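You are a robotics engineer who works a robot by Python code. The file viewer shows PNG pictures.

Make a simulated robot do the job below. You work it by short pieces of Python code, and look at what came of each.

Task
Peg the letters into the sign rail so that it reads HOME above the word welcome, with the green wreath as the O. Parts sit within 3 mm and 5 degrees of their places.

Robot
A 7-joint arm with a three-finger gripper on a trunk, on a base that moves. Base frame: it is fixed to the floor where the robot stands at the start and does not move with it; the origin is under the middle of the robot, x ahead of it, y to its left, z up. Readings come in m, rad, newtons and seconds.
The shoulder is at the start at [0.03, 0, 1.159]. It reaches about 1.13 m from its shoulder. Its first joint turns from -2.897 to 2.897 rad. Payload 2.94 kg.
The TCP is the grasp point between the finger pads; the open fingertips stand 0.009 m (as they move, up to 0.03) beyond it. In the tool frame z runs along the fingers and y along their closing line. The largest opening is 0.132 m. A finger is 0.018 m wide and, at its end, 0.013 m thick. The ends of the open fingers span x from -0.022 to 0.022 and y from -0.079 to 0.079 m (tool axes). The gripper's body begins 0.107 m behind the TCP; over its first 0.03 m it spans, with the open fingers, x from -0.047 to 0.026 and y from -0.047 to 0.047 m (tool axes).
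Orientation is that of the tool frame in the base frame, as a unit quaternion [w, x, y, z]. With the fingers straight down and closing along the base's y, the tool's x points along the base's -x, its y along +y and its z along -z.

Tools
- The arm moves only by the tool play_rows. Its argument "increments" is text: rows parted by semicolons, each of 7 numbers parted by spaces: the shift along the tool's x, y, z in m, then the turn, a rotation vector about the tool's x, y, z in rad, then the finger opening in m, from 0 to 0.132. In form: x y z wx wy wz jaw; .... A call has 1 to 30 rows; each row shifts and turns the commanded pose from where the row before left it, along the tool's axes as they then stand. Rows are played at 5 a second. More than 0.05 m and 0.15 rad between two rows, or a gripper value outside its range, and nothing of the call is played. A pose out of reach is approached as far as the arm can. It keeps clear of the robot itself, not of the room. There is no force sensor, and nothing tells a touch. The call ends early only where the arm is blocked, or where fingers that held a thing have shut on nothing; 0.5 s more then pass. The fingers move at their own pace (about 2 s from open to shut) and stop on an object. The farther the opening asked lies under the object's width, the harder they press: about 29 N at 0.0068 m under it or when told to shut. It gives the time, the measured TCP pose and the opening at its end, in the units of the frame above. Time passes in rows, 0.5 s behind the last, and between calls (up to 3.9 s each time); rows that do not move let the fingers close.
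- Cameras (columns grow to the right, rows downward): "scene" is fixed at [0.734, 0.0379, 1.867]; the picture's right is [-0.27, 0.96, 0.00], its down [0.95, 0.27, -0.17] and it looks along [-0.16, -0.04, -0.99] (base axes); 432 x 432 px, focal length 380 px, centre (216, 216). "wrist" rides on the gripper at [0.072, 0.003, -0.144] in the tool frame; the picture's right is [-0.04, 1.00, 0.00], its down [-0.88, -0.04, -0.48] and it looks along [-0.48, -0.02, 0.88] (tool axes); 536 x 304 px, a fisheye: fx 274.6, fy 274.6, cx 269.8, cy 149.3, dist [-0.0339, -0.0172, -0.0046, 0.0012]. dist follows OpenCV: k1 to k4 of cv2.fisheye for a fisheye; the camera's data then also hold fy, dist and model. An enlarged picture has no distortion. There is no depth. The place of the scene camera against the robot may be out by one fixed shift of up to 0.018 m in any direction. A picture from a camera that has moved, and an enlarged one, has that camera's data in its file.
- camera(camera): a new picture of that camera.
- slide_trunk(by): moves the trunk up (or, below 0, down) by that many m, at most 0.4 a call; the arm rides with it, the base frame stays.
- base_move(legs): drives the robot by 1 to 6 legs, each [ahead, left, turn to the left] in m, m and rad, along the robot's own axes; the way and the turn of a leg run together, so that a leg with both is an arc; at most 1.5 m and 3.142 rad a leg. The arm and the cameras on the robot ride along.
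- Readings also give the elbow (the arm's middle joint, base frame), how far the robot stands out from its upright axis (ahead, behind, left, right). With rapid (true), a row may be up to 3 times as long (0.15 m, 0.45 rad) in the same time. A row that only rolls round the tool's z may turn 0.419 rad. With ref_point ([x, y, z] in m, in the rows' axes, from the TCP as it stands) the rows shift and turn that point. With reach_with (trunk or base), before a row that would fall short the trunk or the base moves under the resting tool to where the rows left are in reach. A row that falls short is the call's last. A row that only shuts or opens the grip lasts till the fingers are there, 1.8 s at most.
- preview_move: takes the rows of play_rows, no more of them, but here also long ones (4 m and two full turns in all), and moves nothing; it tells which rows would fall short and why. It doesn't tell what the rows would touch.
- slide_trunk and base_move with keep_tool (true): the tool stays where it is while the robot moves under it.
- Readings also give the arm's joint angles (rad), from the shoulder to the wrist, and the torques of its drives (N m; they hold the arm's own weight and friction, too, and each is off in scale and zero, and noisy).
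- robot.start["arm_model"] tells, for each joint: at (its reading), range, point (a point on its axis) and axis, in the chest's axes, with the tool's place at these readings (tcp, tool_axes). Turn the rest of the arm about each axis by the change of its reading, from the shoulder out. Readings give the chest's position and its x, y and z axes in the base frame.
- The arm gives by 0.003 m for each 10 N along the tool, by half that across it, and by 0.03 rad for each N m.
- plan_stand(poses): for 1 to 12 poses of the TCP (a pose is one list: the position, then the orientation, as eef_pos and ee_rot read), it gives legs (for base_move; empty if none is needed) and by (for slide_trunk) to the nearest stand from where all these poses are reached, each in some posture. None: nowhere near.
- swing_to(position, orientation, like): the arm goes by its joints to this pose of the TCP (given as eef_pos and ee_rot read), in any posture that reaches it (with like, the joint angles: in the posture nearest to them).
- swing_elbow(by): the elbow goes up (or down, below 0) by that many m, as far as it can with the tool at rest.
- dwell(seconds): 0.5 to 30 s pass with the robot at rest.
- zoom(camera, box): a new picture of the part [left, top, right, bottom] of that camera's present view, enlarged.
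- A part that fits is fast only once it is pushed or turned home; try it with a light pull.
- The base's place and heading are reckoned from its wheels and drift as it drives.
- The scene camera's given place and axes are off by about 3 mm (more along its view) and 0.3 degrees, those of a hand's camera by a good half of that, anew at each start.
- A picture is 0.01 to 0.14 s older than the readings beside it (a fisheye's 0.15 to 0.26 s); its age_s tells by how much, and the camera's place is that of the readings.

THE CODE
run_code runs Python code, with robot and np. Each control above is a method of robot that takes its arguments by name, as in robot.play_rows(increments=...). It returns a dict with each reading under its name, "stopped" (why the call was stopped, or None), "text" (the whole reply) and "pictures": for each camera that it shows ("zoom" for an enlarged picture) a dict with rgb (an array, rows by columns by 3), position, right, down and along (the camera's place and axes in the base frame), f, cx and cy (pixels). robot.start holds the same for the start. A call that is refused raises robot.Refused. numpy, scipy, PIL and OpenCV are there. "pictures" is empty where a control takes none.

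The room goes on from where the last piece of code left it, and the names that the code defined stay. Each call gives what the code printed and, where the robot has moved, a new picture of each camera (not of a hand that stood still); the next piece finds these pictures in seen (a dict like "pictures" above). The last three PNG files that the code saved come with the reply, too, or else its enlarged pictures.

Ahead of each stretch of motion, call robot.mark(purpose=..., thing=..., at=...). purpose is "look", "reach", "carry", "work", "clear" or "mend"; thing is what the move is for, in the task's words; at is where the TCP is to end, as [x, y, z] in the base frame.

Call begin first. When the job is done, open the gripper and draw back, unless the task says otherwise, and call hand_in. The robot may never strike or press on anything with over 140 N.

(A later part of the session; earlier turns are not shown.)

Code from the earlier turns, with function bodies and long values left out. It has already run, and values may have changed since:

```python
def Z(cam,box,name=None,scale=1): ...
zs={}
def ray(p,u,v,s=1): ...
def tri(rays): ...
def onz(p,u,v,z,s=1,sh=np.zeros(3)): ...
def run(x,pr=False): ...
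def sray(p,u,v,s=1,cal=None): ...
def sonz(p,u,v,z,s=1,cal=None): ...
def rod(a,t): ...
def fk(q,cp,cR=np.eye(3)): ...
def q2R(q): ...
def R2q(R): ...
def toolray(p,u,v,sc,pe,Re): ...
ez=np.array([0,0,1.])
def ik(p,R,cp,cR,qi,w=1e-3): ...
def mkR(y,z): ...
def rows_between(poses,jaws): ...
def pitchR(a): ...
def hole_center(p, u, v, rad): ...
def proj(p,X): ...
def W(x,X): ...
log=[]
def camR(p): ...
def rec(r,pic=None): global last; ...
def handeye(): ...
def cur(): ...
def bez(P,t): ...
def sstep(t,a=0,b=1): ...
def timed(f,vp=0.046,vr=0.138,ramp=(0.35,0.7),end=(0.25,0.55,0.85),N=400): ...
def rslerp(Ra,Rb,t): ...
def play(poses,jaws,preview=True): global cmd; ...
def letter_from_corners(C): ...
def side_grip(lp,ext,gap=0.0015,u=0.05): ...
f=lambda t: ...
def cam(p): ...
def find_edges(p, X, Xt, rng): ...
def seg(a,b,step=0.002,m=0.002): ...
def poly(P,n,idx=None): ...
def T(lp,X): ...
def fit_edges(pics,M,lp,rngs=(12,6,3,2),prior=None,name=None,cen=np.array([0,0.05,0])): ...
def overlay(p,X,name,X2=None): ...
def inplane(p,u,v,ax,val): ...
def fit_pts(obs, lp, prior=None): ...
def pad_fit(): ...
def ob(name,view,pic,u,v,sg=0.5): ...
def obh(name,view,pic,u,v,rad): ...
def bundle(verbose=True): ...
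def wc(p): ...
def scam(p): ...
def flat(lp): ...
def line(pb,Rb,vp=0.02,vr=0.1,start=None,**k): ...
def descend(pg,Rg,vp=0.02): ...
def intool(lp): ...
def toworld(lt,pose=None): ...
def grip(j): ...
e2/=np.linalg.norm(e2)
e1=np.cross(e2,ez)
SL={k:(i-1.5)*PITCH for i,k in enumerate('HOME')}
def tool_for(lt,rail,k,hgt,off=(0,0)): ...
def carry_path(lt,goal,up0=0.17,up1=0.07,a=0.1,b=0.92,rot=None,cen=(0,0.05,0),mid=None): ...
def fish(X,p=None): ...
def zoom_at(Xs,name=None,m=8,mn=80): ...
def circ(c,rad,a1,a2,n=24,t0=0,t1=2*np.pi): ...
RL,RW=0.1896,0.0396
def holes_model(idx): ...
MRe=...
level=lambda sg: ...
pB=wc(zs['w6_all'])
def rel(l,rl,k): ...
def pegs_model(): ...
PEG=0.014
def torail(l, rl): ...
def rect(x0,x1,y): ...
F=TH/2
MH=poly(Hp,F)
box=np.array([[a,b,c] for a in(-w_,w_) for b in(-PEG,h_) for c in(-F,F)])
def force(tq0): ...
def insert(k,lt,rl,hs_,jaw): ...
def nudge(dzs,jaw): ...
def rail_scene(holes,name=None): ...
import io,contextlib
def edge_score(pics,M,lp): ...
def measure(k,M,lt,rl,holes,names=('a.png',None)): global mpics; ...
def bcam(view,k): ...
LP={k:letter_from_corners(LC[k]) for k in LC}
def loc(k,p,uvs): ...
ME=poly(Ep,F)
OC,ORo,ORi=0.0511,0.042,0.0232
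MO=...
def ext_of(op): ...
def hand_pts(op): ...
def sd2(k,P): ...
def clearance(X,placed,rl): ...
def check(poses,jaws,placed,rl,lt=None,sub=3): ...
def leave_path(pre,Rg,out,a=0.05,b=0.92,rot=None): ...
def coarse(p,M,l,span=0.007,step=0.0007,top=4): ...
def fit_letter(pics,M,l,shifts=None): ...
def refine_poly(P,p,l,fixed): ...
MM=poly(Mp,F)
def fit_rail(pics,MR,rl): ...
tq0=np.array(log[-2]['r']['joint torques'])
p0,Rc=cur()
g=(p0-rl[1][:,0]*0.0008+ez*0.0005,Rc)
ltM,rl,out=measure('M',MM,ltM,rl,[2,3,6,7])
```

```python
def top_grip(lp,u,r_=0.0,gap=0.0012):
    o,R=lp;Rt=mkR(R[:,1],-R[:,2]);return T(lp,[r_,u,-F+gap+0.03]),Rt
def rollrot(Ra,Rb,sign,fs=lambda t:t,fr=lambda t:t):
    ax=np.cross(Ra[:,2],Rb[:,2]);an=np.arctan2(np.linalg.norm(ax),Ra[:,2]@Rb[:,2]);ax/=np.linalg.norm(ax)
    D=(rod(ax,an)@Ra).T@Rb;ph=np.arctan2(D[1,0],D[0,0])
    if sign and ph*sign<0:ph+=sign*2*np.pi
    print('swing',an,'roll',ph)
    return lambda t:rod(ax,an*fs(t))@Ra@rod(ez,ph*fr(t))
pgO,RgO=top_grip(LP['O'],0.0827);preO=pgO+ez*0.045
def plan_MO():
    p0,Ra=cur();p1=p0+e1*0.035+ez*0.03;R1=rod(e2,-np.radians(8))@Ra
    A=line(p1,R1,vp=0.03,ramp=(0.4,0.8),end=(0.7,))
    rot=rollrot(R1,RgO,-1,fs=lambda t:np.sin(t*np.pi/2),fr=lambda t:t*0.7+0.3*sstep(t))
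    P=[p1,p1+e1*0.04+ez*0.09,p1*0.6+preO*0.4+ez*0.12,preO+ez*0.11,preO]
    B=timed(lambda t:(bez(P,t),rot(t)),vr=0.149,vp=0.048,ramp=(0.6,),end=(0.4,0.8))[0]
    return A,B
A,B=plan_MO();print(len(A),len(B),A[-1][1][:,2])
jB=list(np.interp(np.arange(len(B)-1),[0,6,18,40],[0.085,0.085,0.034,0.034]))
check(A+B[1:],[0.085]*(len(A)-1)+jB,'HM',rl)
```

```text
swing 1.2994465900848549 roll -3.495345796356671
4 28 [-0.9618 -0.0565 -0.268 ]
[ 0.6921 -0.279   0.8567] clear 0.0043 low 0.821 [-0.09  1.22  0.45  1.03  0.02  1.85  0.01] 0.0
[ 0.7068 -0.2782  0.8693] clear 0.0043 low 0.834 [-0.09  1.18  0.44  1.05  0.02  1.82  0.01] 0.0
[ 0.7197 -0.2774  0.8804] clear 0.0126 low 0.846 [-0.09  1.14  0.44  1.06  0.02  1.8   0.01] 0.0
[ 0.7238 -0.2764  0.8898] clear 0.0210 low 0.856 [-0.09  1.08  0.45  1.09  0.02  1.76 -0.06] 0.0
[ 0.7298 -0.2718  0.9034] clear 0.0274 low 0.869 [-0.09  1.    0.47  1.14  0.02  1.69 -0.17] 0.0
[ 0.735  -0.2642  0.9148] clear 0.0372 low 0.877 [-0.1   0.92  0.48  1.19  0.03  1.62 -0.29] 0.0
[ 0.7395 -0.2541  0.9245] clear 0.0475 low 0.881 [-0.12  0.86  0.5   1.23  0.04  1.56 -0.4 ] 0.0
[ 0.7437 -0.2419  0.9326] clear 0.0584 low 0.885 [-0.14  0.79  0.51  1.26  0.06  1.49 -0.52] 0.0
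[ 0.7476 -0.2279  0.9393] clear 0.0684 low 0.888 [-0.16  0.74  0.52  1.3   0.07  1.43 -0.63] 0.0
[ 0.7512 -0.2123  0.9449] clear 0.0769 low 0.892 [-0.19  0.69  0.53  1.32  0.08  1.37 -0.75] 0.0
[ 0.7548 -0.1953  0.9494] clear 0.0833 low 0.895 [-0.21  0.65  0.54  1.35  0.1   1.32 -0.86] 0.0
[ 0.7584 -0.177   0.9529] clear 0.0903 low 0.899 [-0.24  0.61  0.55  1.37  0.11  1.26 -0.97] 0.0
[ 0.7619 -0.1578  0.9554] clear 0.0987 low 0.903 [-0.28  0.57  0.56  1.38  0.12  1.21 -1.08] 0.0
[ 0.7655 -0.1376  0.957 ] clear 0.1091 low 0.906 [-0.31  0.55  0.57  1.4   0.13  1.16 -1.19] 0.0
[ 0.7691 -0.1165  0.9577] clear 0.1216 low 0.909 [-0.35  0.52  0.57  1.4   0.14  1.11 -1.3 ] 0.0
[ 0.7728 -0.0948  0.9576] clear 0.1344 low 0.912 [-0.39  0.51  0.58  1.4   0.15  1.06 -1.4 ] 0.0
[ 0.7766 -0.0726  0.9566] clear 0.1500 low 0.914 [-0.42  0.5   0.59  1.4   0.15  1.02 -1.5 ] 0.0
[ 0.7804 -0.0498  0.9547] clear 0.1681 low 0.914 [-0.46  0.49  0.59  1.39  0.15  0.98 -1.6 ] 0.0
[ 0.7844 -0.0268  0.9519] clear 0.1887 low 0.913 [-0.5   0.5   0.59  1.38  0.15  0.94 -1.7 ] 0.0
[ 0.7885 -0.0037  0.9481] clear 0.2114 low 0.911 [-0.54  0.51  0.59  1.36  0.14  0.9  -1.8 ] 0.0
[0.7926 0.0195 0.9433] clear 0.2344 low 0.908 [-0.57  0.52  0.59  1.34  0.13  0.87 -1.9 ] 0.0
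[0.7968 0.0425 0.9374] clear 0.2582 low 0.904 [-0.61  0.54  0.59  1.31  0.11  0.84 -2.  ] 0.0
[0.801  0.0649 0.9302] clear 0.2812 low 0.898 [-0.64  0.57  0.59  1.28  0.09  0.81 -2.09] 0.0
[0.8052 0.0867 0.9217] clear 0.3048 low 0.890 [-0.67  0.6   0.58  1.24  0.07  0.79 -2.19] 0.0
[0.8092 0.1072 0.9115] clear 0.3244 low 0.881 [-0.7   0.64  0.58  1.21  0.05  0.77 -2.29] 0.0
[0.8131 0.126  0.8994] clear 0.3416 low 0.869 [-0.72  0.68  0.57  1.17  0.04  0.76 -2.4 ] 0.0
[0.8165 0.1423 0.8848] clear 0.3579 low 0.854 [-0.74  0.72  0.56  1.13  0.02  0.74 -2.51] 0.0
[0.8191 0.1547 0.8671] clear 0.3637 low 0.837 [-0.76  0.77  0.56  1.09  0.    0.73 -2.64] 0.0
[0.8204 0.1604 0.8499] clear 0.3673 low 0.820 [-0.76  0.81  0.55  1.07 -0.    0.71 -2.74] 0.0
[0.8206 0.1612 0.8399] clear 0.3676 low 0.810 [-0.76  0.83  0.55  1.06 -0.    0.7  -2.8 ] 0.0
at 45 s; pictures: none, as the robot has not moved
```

```python
r=nudge([-0.0016],0.06)
robot.mark(purpose='clear',thing='letter M',at=A[-1][0].tolist())
r=grip(0.085)
A,B=plan_MO()
r=play(A,0.085)
robot.mark(purpose='reach',thing='green wreath',at=pgO.tolist())
B=B+[B[-1]]
jB=list(np.interp(np.arange(len(B)-1),[0,6,18,40],[0.085,0.085,0.034,0.034]))
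r=play(B,jB)
pO=zoom_at(T(LP['O'],box),m=14)
lpO=fit_letter([pO],MO,LP['O']);print(lpO[0],lpO[1].T);overlay(pO,T(lpO,MO[:,:3]),'a.png')
zs['s9']=Z('scene',[10,140,170,290],'c.png',2)
```

```text
rows 1 stopped None t 45.6 open 0.0761 
 tcp(cam) [ 0.6847 -0.2795  0.8504] eef [ 0.6853 -0.2805  0.8514] 
 err [-0.     -0.0001  0.0016] [0.0007 0.0003 0.0002] 
 q [-0.086, 1.227, 0.456, 1.044, 0.016, 1.847, 0.003] tq [0.36, -37.27, -15.29, -2.76, 0.49, 2.21, 0.3] chest [0.2906, -0.3109, 1.2432]
open 0.0847 t 46.6 None [ 0.6832 -0.2786  0.8492] [0.36, -37.6, -14.88, -2.14, 0.22, 1.93, 0.41]
swing 1.2913568912544182 roll -3.491977364891116
rows 3 stopped None t 47.8 open 0.0847 
 tcp(cam) [ 0.7192 -0.2775  0.8793] eef [ 0.7194 -0.2781  0.8782] 
 err [ 0.0011 -0.001   0.0001] [ 0.003   0.0063 -0.0006] 
 q [-0.084, 1.122, 0.445, 1.073, 0.016, 1.791, 0.0] tq [0.15, -39.32, -16.52, -3.24, 0.34, 1.86, 0.41] chest [0.2901, -0.3104, 1.2412]
rows 28 stopped None t 53.7 open 0.034 
 tcp(cam) [0.8212 0.1609 0.8419] eef [0.8208 0.1595 0.8424] 
 err [ 0.0006 -0.0003  0.002 ] [-0.0002  0.0008  0.0037] 
 q [-0.759, 0.798, 0.562, 1.08, 0.002, 0.695, -2.813] tq [0.81, -39.79, -20.37, -7.63, 0.26, -0.51, 0.51] chest [0.2893, -0.3061, 1.2429]
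letter inliers 91 of 210
[0.7896 0.2392 0.7705] [[-0.9216 -0.3881 -0.0085]
 [ 0.3882 -0.9214 -0.0164]
 [-0.0014 -0.0184  0.9998]]
at 54 s; pictures: scene, wrist, a.png, c.png
```

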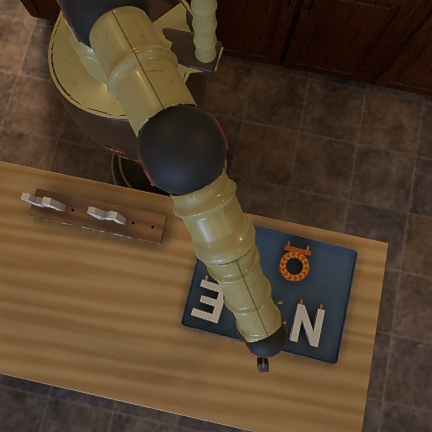

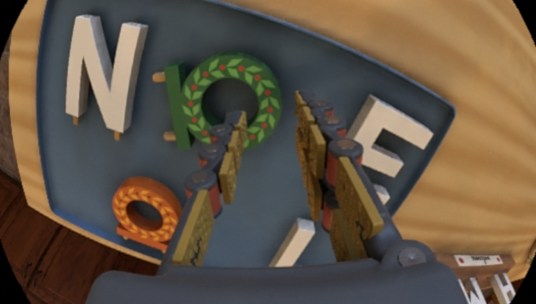

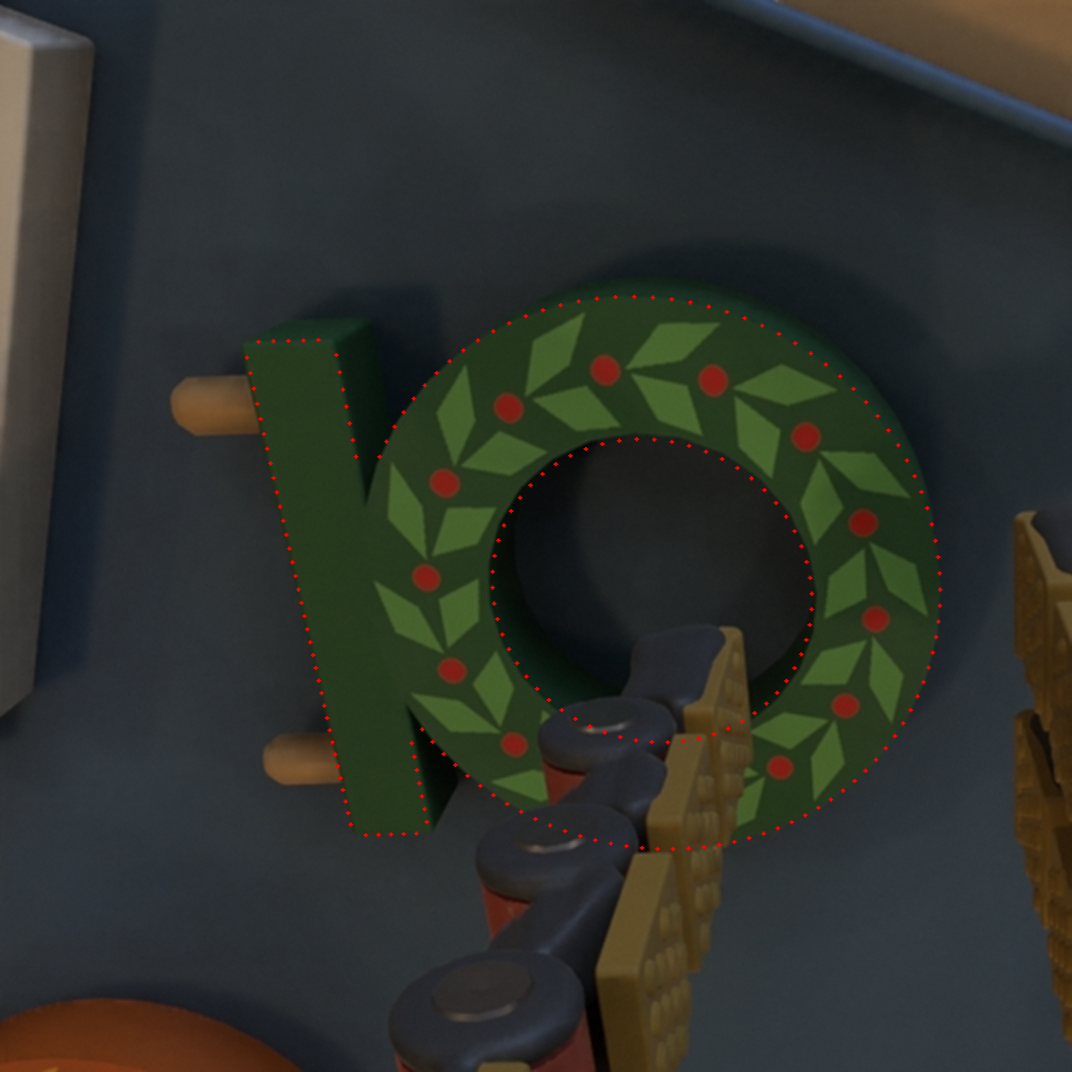

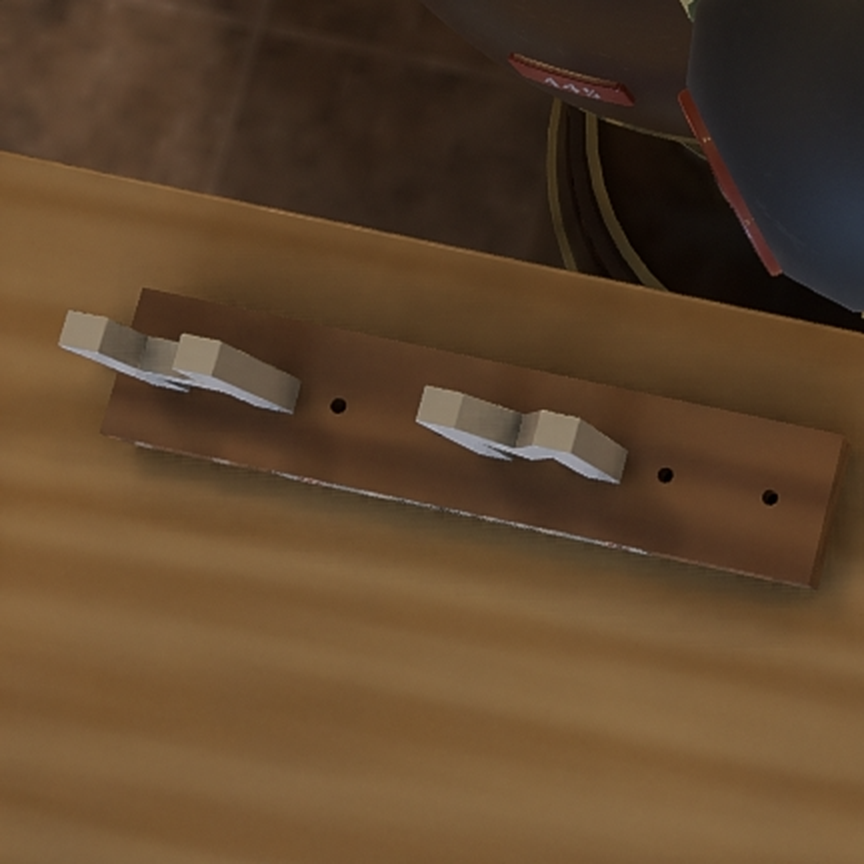

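```python
ang=np.radians(5.14+np.arange(14)*360/14);BER=np.c_[0.03257*np.cos(ang),OC+0.03257*np.sin(ang),np.full(14,F+0.0001)]
def fit_berries(p,l):
    im=p['rgb'].astype(float);red=(im[...,0]-im[...,1])/(im[...,0]+im[...,1]+10)
    from scipy.ndimage import label,binary_dilation
    lab,n=label((red>0.27)&(im[...,2]>0.6*im[...,1]));C=[]
    rad=0.0019*p['f']/((T(l,[0,OC,0])-p['position'])@p['along'])
    for i in range(1,n+1):
        m=lab==i
        if not 0.5*np.pi*rad**2*0.7<m.sum()<2*np.pi*rad**2:continue
        ring=binary_dilation(m,iterations=4)&~binary_dilation(m,iterations=2)
        if (red[ring]<0).mean()<0.97:continue
        d=im[...,0]-im[...,1];m2=binary_dilation(m,iterations=2);w=np.clip((d-np.median(d[ring]))/(np.median(d[m])-np.median(d[ring]))*1.4-0.2,0,1)*m2
        yy,xx=np.indices(m.shape);C.append(((w*xx).sum()/w.sum()+0.5,(w*yy).sum()/w.sum()+0.5))
    C=np.array(C)
    for it in range(2):
        P=proj(p,T(l,BER));D=np.linalg.norm(C[:,None]-P[None],axis=2);j=D.argmin(1);ok=D.min(1)<(rad*3.5 if it==0 else 2)
        with contextlib.redirect_stdout(io.StringIO()): l=fit_pts([(p,BER[a],c*2) for a,c in zip(j[ok],C[ok])],l)
    print('berries',ok.sum(),'rms %.2f'%np.std(proj(p,T(l,BER))[j[ok]]-C[ok]));return l
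lpO=fit_berries(pO,lpO);print(lpO[0],lpO[1].T)
overlay(pO,T(lpO,MO[:,:3]),'b.png',T(lpO,pegs_model()[:,:3]))
pg,Rg=top_grip(flat(lpO),0.0827);print(cur()[0],pg)
P=descend(pg,Rg);r=play(P+P[-1:],0.034)
pO=zoom_at(T(lpO,box),m=10);l=fit_berries(pO,lpO);lt=intool(l);print('grip point in tool',T(lt,[0,0.0827,0]),lt[1].T)
overlay(pO,T(l,MO[:,:3]),'a.png',T(l,pegs_model()[:,:3]))
```

```text
berries 8 rms 0.08
[0.7896 0.2389 0.7711] [[-0.9181 -0.3964 -0.0059]
 [ 0.3964 -0.9181 -0.0046]
 [-0.0036 -0.0065  1.    ]]
[0.8212 0.1609 0.8419] [0.8224 0.163  0.7933]
rows 6 stopped None t 55.2 open 0.034 
 tcp(cam) [0.8221 0.1636 0.7935] eef [0.8225 0.1632 0.7936] 
 err [-0.0003  0.0006  0.0003] [-0.001   0.0004 -0.002 ] 
 q [-0.761, 0.899, 0.56, 1.019, 0.0, 0.66, -2.8] tq [0.21, -38.8, -19.47, -6.99, 0.09, -0.52, 0.49] chest [0.2891, -0.3063, 1.2429]
berries 11 rms 0.09
grip point in tool [-0.0007  0.0012  0.0228] [[-1.      0.0021  0.0052]
 [ 0.0021  1.      0.002 ]
 [-0.0052  0.0021 -1.    ]]
at 55 s; pictures: scene, wrist, b.png, a.png
```

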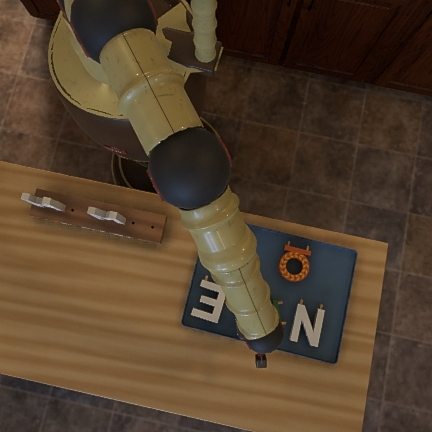

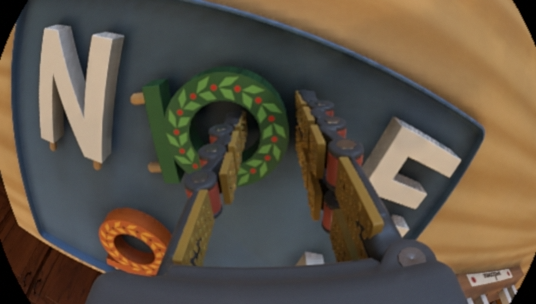

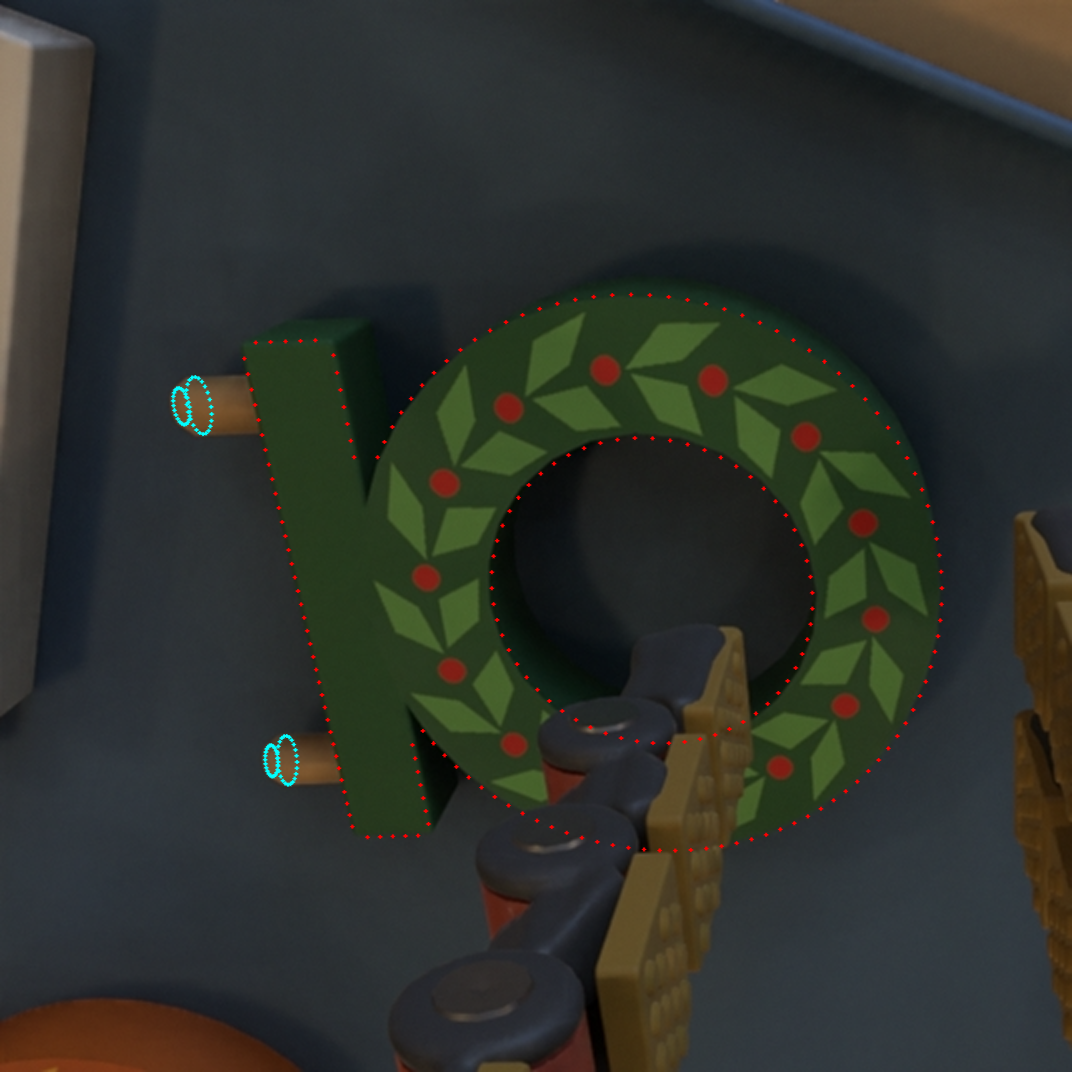

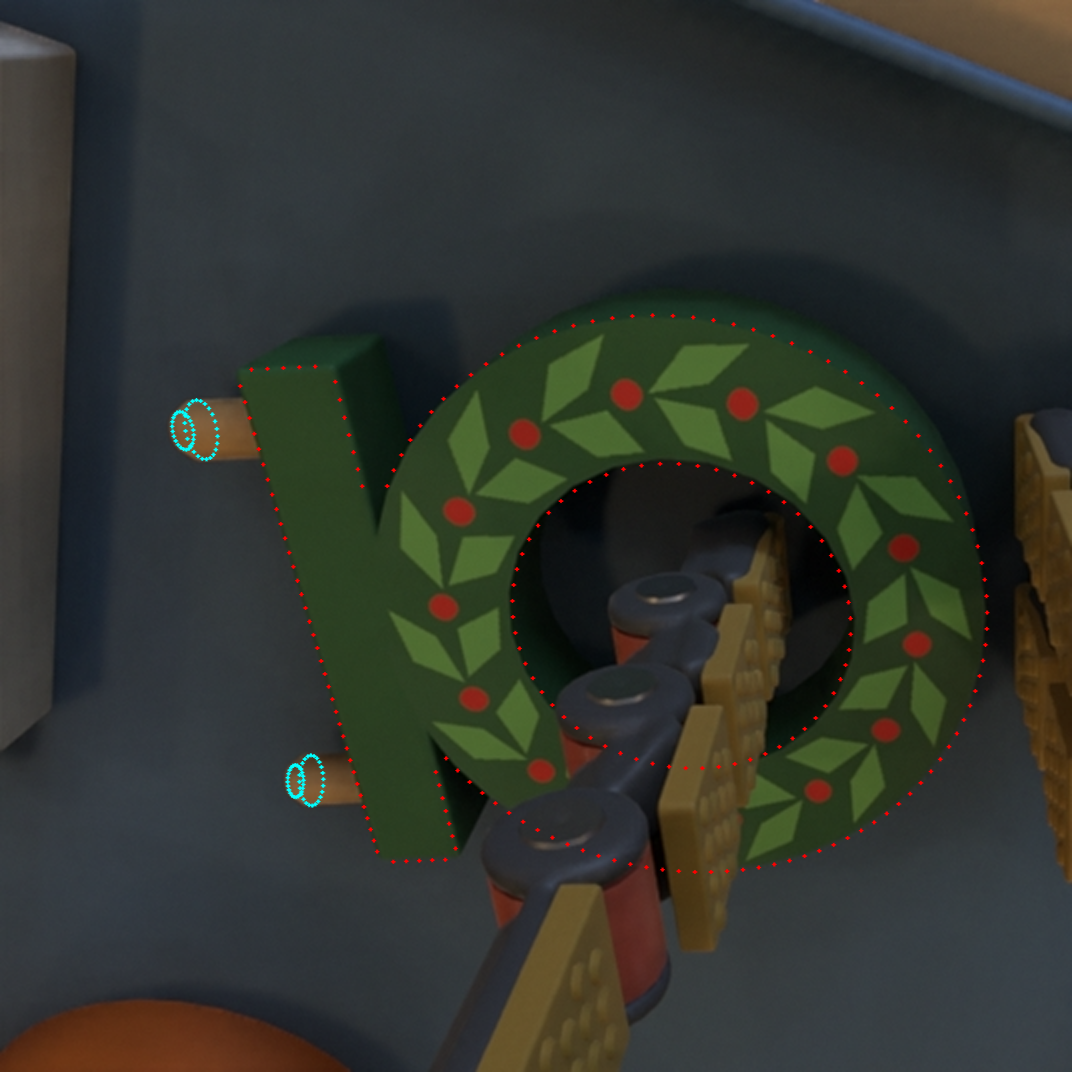

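```python
r=grip(0.0125)
pO=zoom_at(T(l,box),m=20);l=fit_berries(pO,toworld(lt));ltO=intool(l);print('grip point in tool',T(ltO,[0,0.0827,0]),ltO[1].T)
overlay(pO,T(l,MO[:,:3]),'a.png',T(l,pegs_model()[:,:3]))
rl0=(np.array([0.6617,-0.3252,0.7968]),mkR(ez,[0.998,0.0605,0]))
def staged(lt,rl,k,hgt,front,beta,ug):
    p,R=tool_for(lt,rl,k,hgt,(0,front));c=p+R@T(lt,[0,ug,0]);Q=rod(rl[1][:,0],-beta)
    return c+Q@(p-c),Q@R
def plan_carry(lt,goal,sign,ug,mid,up0=0.16):
    p0,Ra=cur();rot=rollrot(Ra,goal[1],sign,fs=lambda t:sstep(t,0.08,1.1)/sstep(1,0.08,1.1),fr=lambda t:sstep(t,0.06,0.85))
    P=[p0,p0+ez*up0*0.7,p0+ez*up0*1.2]+[goal[0]+m for m in mid]+[goal[0]]
    return lambda t:(bez(P,t),rot(t))
goal=staged(ltO,rl0,'O',PEG+0.02,0.026,np.radians(10),0.0827)
poses,tt=timed(plan_carry(ltO,goal,0,0.0827,[e1*0.07+ez*0.05+e2*0.06,e1*0.035+ez*0.025]))
Opts=np.vstack([MO[::3,:3],MO[::3,:3]*[1,1,-1],pegs_model()[::6,:3]])
check(poses,0.02,'HM',rl0,T(ltO,Opts))
fin=[staged(ltO,rl0,'O',PEG+0.004,0,0,0.0827),staged(ltO,rl0,'O',-0.005,0,0,0.0827)]
check(poses[-1:]+fin,0.02,'HM',rl0,T(ltO,Opts))
print(robot.preview_move(increments=';'.join(rows_between(poses+fin,[0.0125]*40)))['text'])
```

```text
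open 0.0184 t 56.5 None [0.8223 0.163  0.7919] [0.65, -39.01, -20.07, -7.17, 0.05, -0.28, 0.49]
berries 8 rms 0.09
grip point in tool [-0.0006 -0.      0.0219] [[-0.9999 -0.0131  0.004 ]
 [-0.0131  0.9999 -0.0006]
 [-0.004  -0.0006 -1.    ]]
swing 1.392122089960882 roll 1.9089002626529366
[0.8223 0.1629 0.8076] clear 0.3669 low 0.766 [-0.76  0.89  0.55  1.02  0.01  0.68 -2.81] 0.0
[0.822  0.1601 0.8388] clear 0.3669 low 0.787 [-0.75  0.82  0.55  1.06  0.01  0.7  -2.8 ] 0.0
[0.8203 0.1438 0.8775] clear 0.3613 low 0.821 [-0.73  0.75  0.55  1.11  0.04  0.76 -2.75] 0.0
[0.8181 0.122  0.8989] clear 0.3512 low 0.852 [-0.69  0.71  0.55  1.15  0.08  0.81 -2.69] 0.0
[0.8155 0.0983 0.9133] clear 0.3347 low 0.869 [-0.66  0.68  0.54  1.18  0.11  0.87 -2.62] 0.0
[0.8126 0.0729 0.924 ] clear 0.3121 low 0.880 [-0.62  0.66  0.54  1.2   0.14  0.92 -2.56] 0.0
[0.8096 0.0461 0.9324] clear 0.2893 low 0.886 [-0.57  0.64  0.54  1.22  0.16  0.97 -2.49] 0.0
[0.8062 0.0182 0.9389] clear 0.2663 low 0.889 [-0.53  0.63  0.53  1.24  0.17  1.03 -2.42] 0.0
[ 0.8026 -0.0107  0.944 ] clear 0.2426 low 0.889 [-0.48  0.63  0.53  1.25  0.18  1.08 -2.35] 0.0
[ 0.7988 -0.0405  0.948 ] clear 0.2142 low 0.887 [-0.44  0.64  0.52  1.26  0.18  1.14 -2.27] 0.0
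[ 0.7947 -0.0711  0.9509] clear 0.1850 low 0.884 [-0.39  0.64  0.52  1.27  0.17  1.2  -2.2 ] 0.0
[ 0.7903 -0.1022  0.9529] clear 0.1571 low 0.881 [-0.34  0.66  0.51  1.27  0.16  1.26 -2.12] 0.0
[ 0.7856 -0.1339  0.954 ] clear 0.1314 low 0.877 [-0.29  0.68  0.51  1.27  0.14  1.32 -2.04] 0.0
[ 0.7805 -0.1661  0.9542] clear 0.1097 low 0.871 [-0.24  0.71  0.5   1.26  0.12  1.38 -1.96] 0.0
[ 0.7749 -0.1987  0.9536] clear 0.0946 low 0.865 [-0.19  0.74  0.49  1.25  0.09  1.45 -1.89] 0.0
[ 0.7688 -0.2317  0.9521] clear 0.0860 low 0.859 [-0.14  0.78  0.49  1.23  0.06  1.52 -1.81] 0.0
[ 0.7618 -0.265   0.9494] clear 0.0776 low 0.854 [-0.09  0.83  0.48  1.21  0.02  1.59 -1.74] 0.0
[ 0.7534 -0.2987  0.9453] clear 0.0674 low 0.848 [-0.04  0.89  0.46  1.18 -0.02  1.67 -1.67] 0.0
[ 0.7423 -0.3325  0.9387] clear 0.0516 low 0.840 [ 0.01  0.97  0.45  1.14 -0.07  1.76 -1.64] 0.0
[ 0.7294 -0.3565  0.93  ] clear 0.0336 low 0.830 [ 0.04  1.04  0.44  1.1  -0.11  1.84 -1.65] 0.0
[ 0.7186 -0.3653  0.9222] clear 0.0216 low 0.822 [ 0.05  1.09  0.44  1.08 -0.12  1.88 -1.65] 0.0
[ 0.7119 -0.3668  0.9174] clear 0.0156 low 0.818 [ 0.06  1.11  0.44  1.08 -0.13  1.9  -1.65] 0.0
[ 0.6863 -0.3684  0.8976] clear 0.0081 low 0.801 [ 0.06  1.22  0.46  1.02 -0.14  2.   -1.65] 0.0
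[ 0.6863 -0.3684  0.8746] clear 0.0081 low 0.778 [ 0.06  1.28  0.45  0.98 -0.14  2.   -1.65] 0.0
every row is in reach
at 57 s; pictures: scene, wrist, a.png
```

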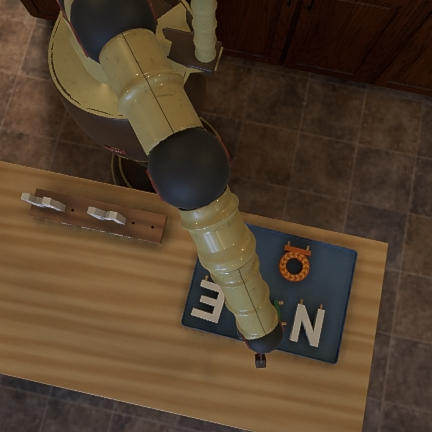

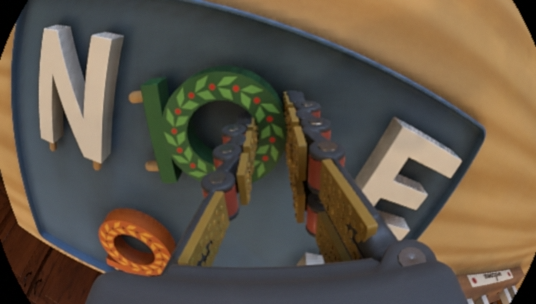

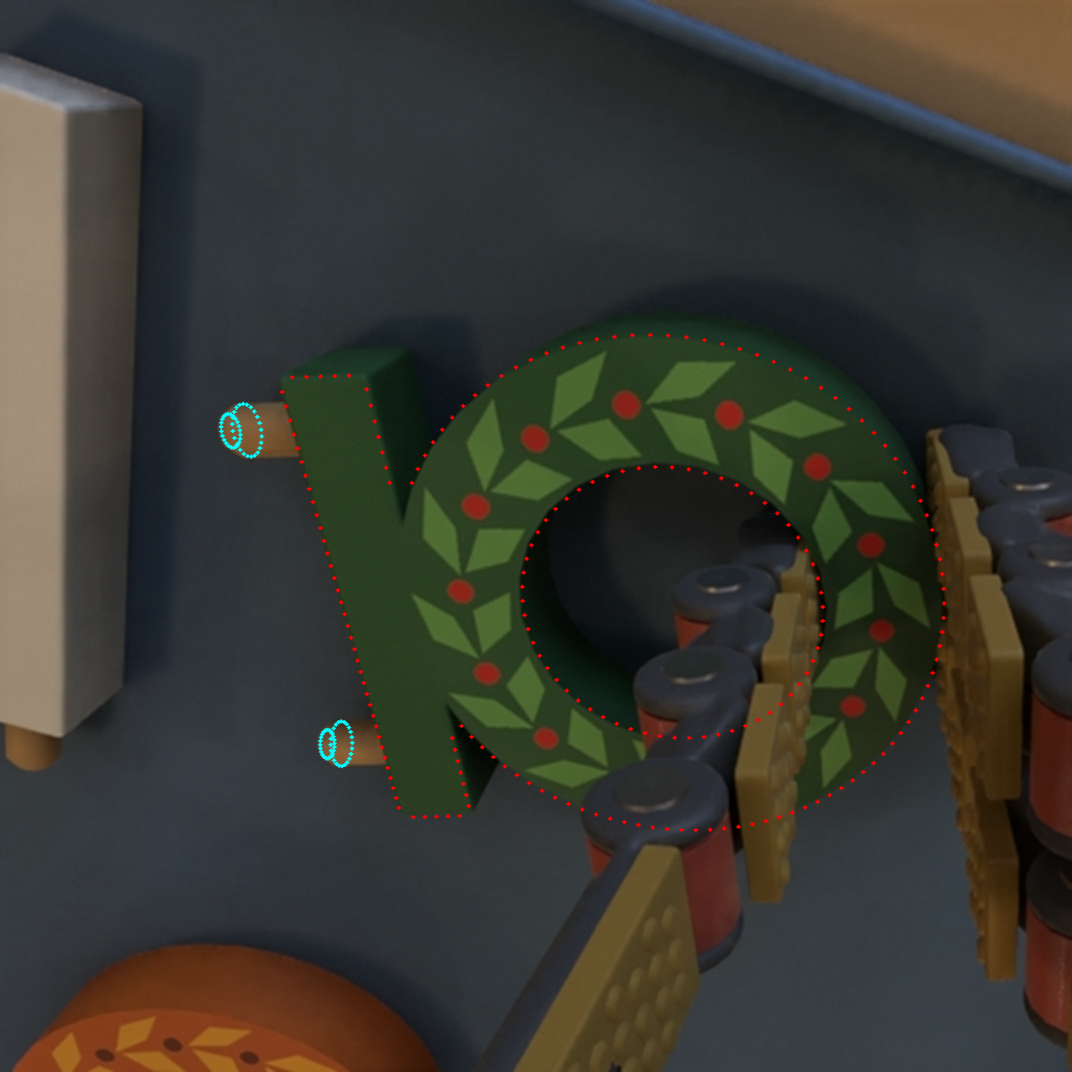

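```python
JO=0.0125
robot.mark(purpose='carry',thing='green wreath',at=tool_for(ltO,rl0,'O',0)[0].tolist())
r=play(poses+poses[-1:],JO)
_fl=fit_letter
def fit_letter(pics,M,l,shifts=None):
    return fit_berries(pics[0],l) if M is MO else _fl(pics,M,l)
ltO,rl,out=measure('O',MO,ltO,rl0,[2,3],names=('a.png','b.png'))
overlay(mpics[2],T(rl,MRe[:,:3]),'c.png',T((T(rl,[SL['H'],0,0]),rl[1]),MH[:,:3]))
```

```text
rows 23 stopped None t 62.0 open 0.0184 
 tcp(cam) [ 0.7104 -0.3674  0.9168] eef [ 0.7099 -0.3665  0.9167] 
 err [-0.0014 -0.0006 -0.0005] [-0.0001 -0.0052 -0.0025] 
 q [0.051, 1.086, 0.456, 1.105, -0.119, 1.878, -1.641] tq [-0.04, -37.91, -16.42, -3.2, -0.05, 2.1, 0.53] chest [0.2911, -0.3123, 1.2407]
berries 11 rms 0.10
rail inliers 169
peg tips (along, up, front) mm [[-6.28, 31.8, 48.26], [-6.29, 30.69, 47.45]] rot deg [-10.76   0.94  -1.06]
rail [ 0.6559 -0.318   0.788 ] [-0.0442  0.9988  0.0225] [ 0.0093 -0.0222  0.9997]
slip [-0.2986  0.0037 -0.0469] [-0.0037  0.017   0.1891]
at 62 s; pictures: scene, wrist, b.png, a.png, c.png
```

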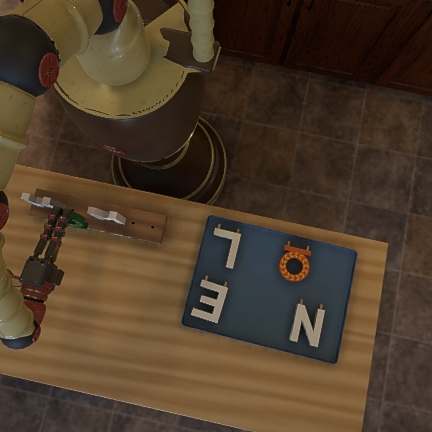

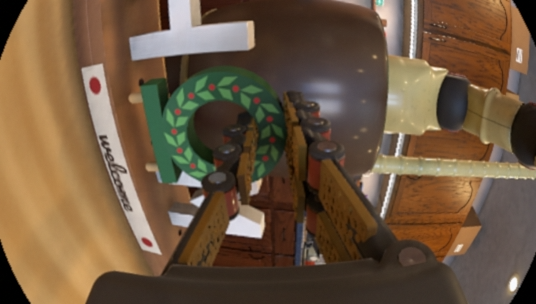

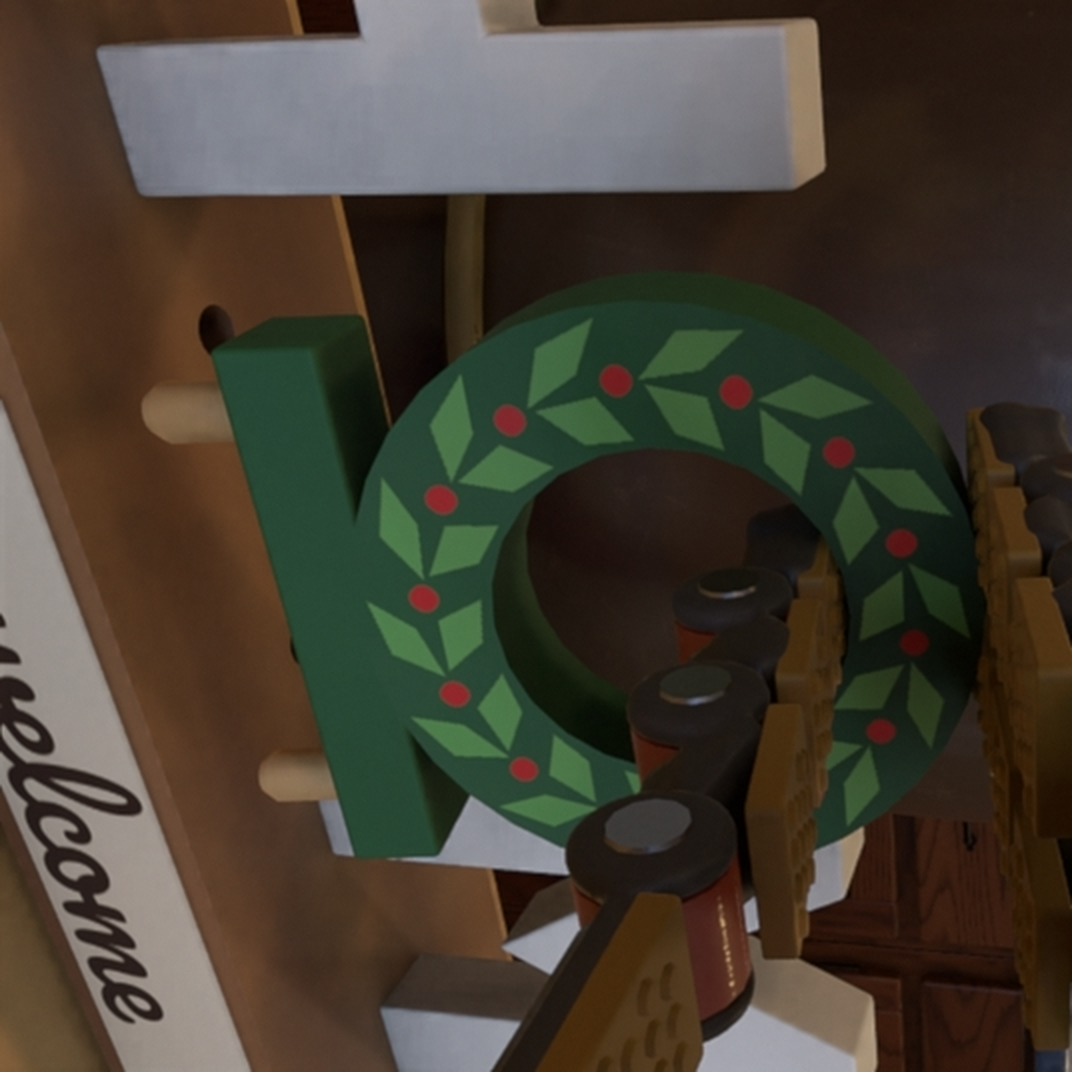

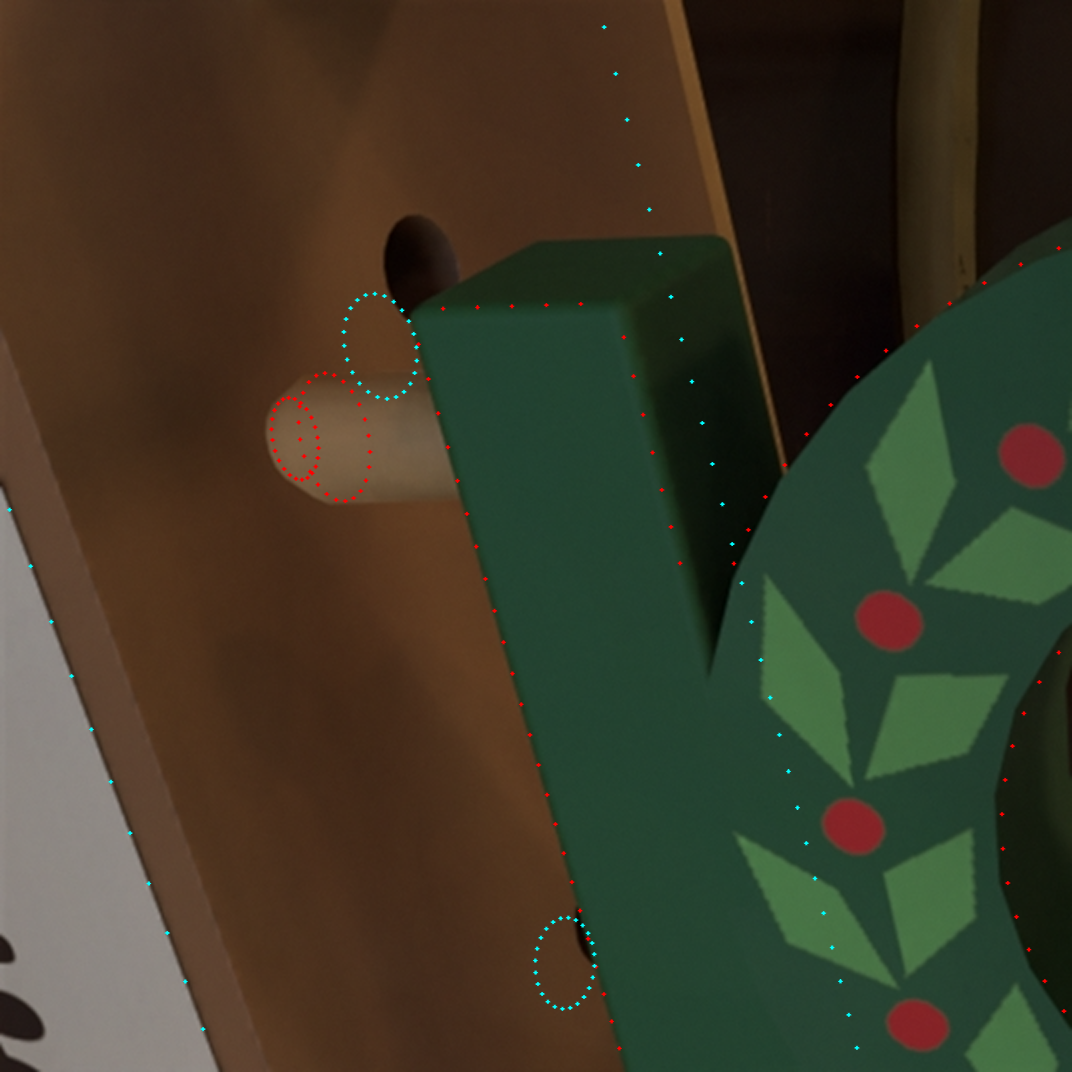

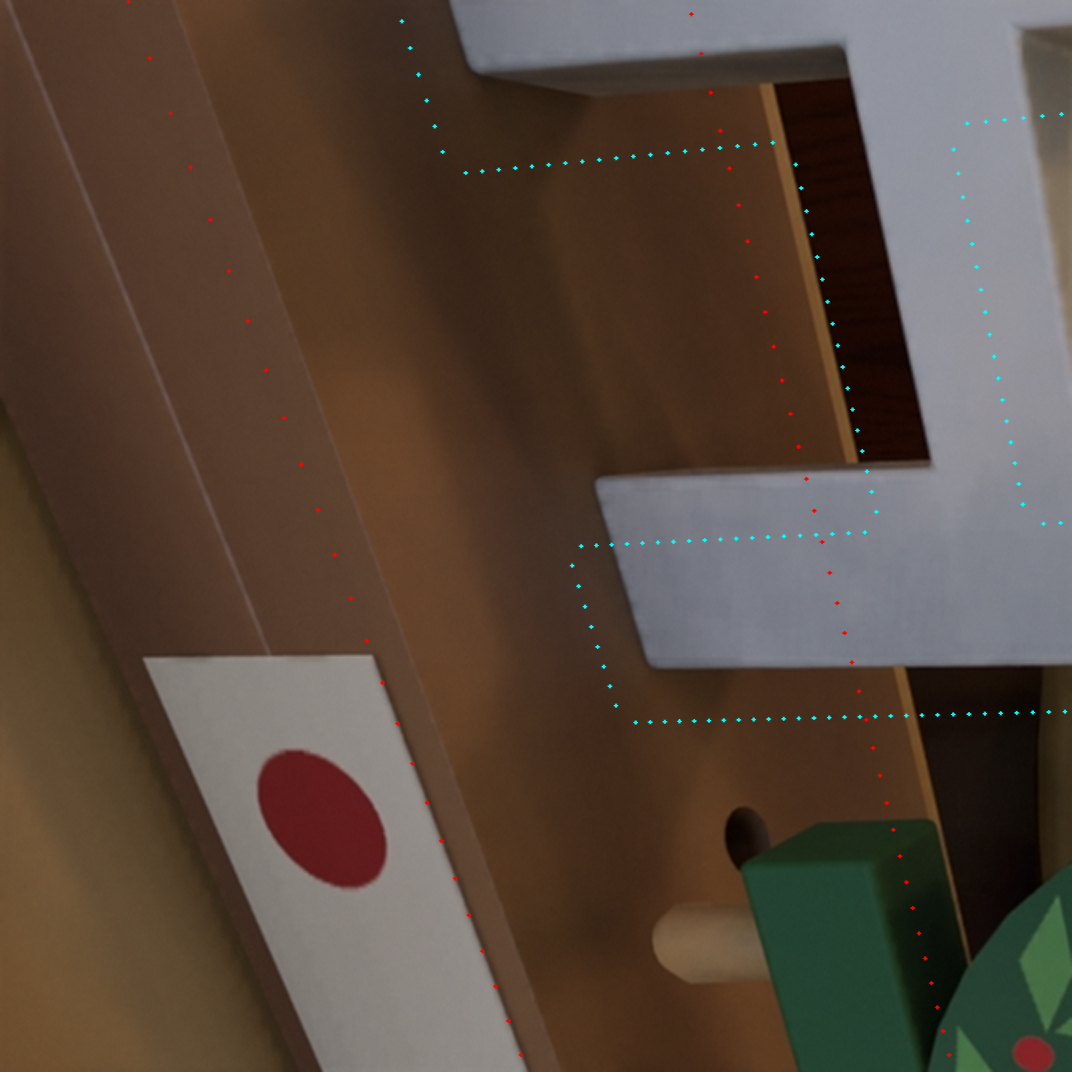

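```python
rl6=(np.array([0.6618,-0.3238,0.7967]),mkR([0.0072,-0.001,1],[0.9983,0.057,-0.0072]))
rl6=fit_edges([pB],np.vstack([holes_model([0,1,4,5]),MRe]),rl6,rngs=(2,),cen=np.zeros(3))
def onface(p,rl,u,v,zf=RW+0.0003):
    o,d=ray(p,u,v,2);o=(o-rl[0])@rl[1];d=d@rl[1];return o+d*(zf-o[2])/d[2]
a=onface(pB,rl6,439.5,579.5);b=onface(pB,rl6,433,640);print(a,b)
px=-(a[0]+b[0])/2;zf=RW+0.0003
MP=np.vstack([seg((-px,a[1],zf),(px,a[1],zf),0.006),seg((-px,b[1],zf),(px,b[1],zf),0.006),seg((-px,a[1],zf),(-px,b[1],zf)),seg((px,a[1],zf),(px,b[1],zf))])
MODEL={'H':MH,'M':MM,'O':MO,'E':ME};placed='HM'
def standing(): return np.vstack([MODEL[k][::2]+np.tile([SL[k],0.0004,0],2) for k in placed if k!='O'])
def fit_rail(pics,MR,rl):
    best=None;Mall=np.vstack([MR,MP,standing()])
    inits=[rl0,(rl[0],rl0[1])]+coarse(pics[0],Mall,rl0,span=0.005,step=0.0008,top=2)
    for l0 in inits:
        with contextlib.redirect_stdout(io.StringIO()):
            l=fit_edges(pics[2:]+pics[:1],Mall,l0,rngs=(7,4,3),prior=level(0.004),cen=np.zeros(3))
        sc=edge_score(pics,Mall,l)
        if best is None or sc>best[0]:best=(sc,l)
    print('rail inliers',best[0]);return fit_edges(pics,np.vstack([MR,MR,MP,standing()[::2]]),best[1],rngs=(4,3,2),cen=np.zeros(3))
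ltO,rl,out=measure('O',MO,ltO,rl0,[2],names=('a.png',None))
overlay(mpics[2],T(rl,np.vstack([MRe,MP])[:,:3]),'c.png',T(rl,standing()[:,:3]))
```

```text
fit n 197 median res 0.15 inl 0.95
[-0.0997 -0.004   0.0399] [-0.0999 -0.032   0.0399]
berries 10 rms 0.09
rail inliers 483
fit n 801 median res 0.20 inl 0.8
peg tips (along, up, front) mm [[-0.49, 21.8, 42.93], [-0.49, 21.82, 43.17]] rot deg [-10.69  -0.25   0.  ]
rail [ 0.6602 -0.3251  0.7964] [-0.0636  0.998   0.0023] [ 0.0075 -0.0019  1.    ]
slip [-0.0017  0.0021  0.005 ] [0.0302 0.0201 0.0046]
at 62 s; pictures: a.png, c.png
```

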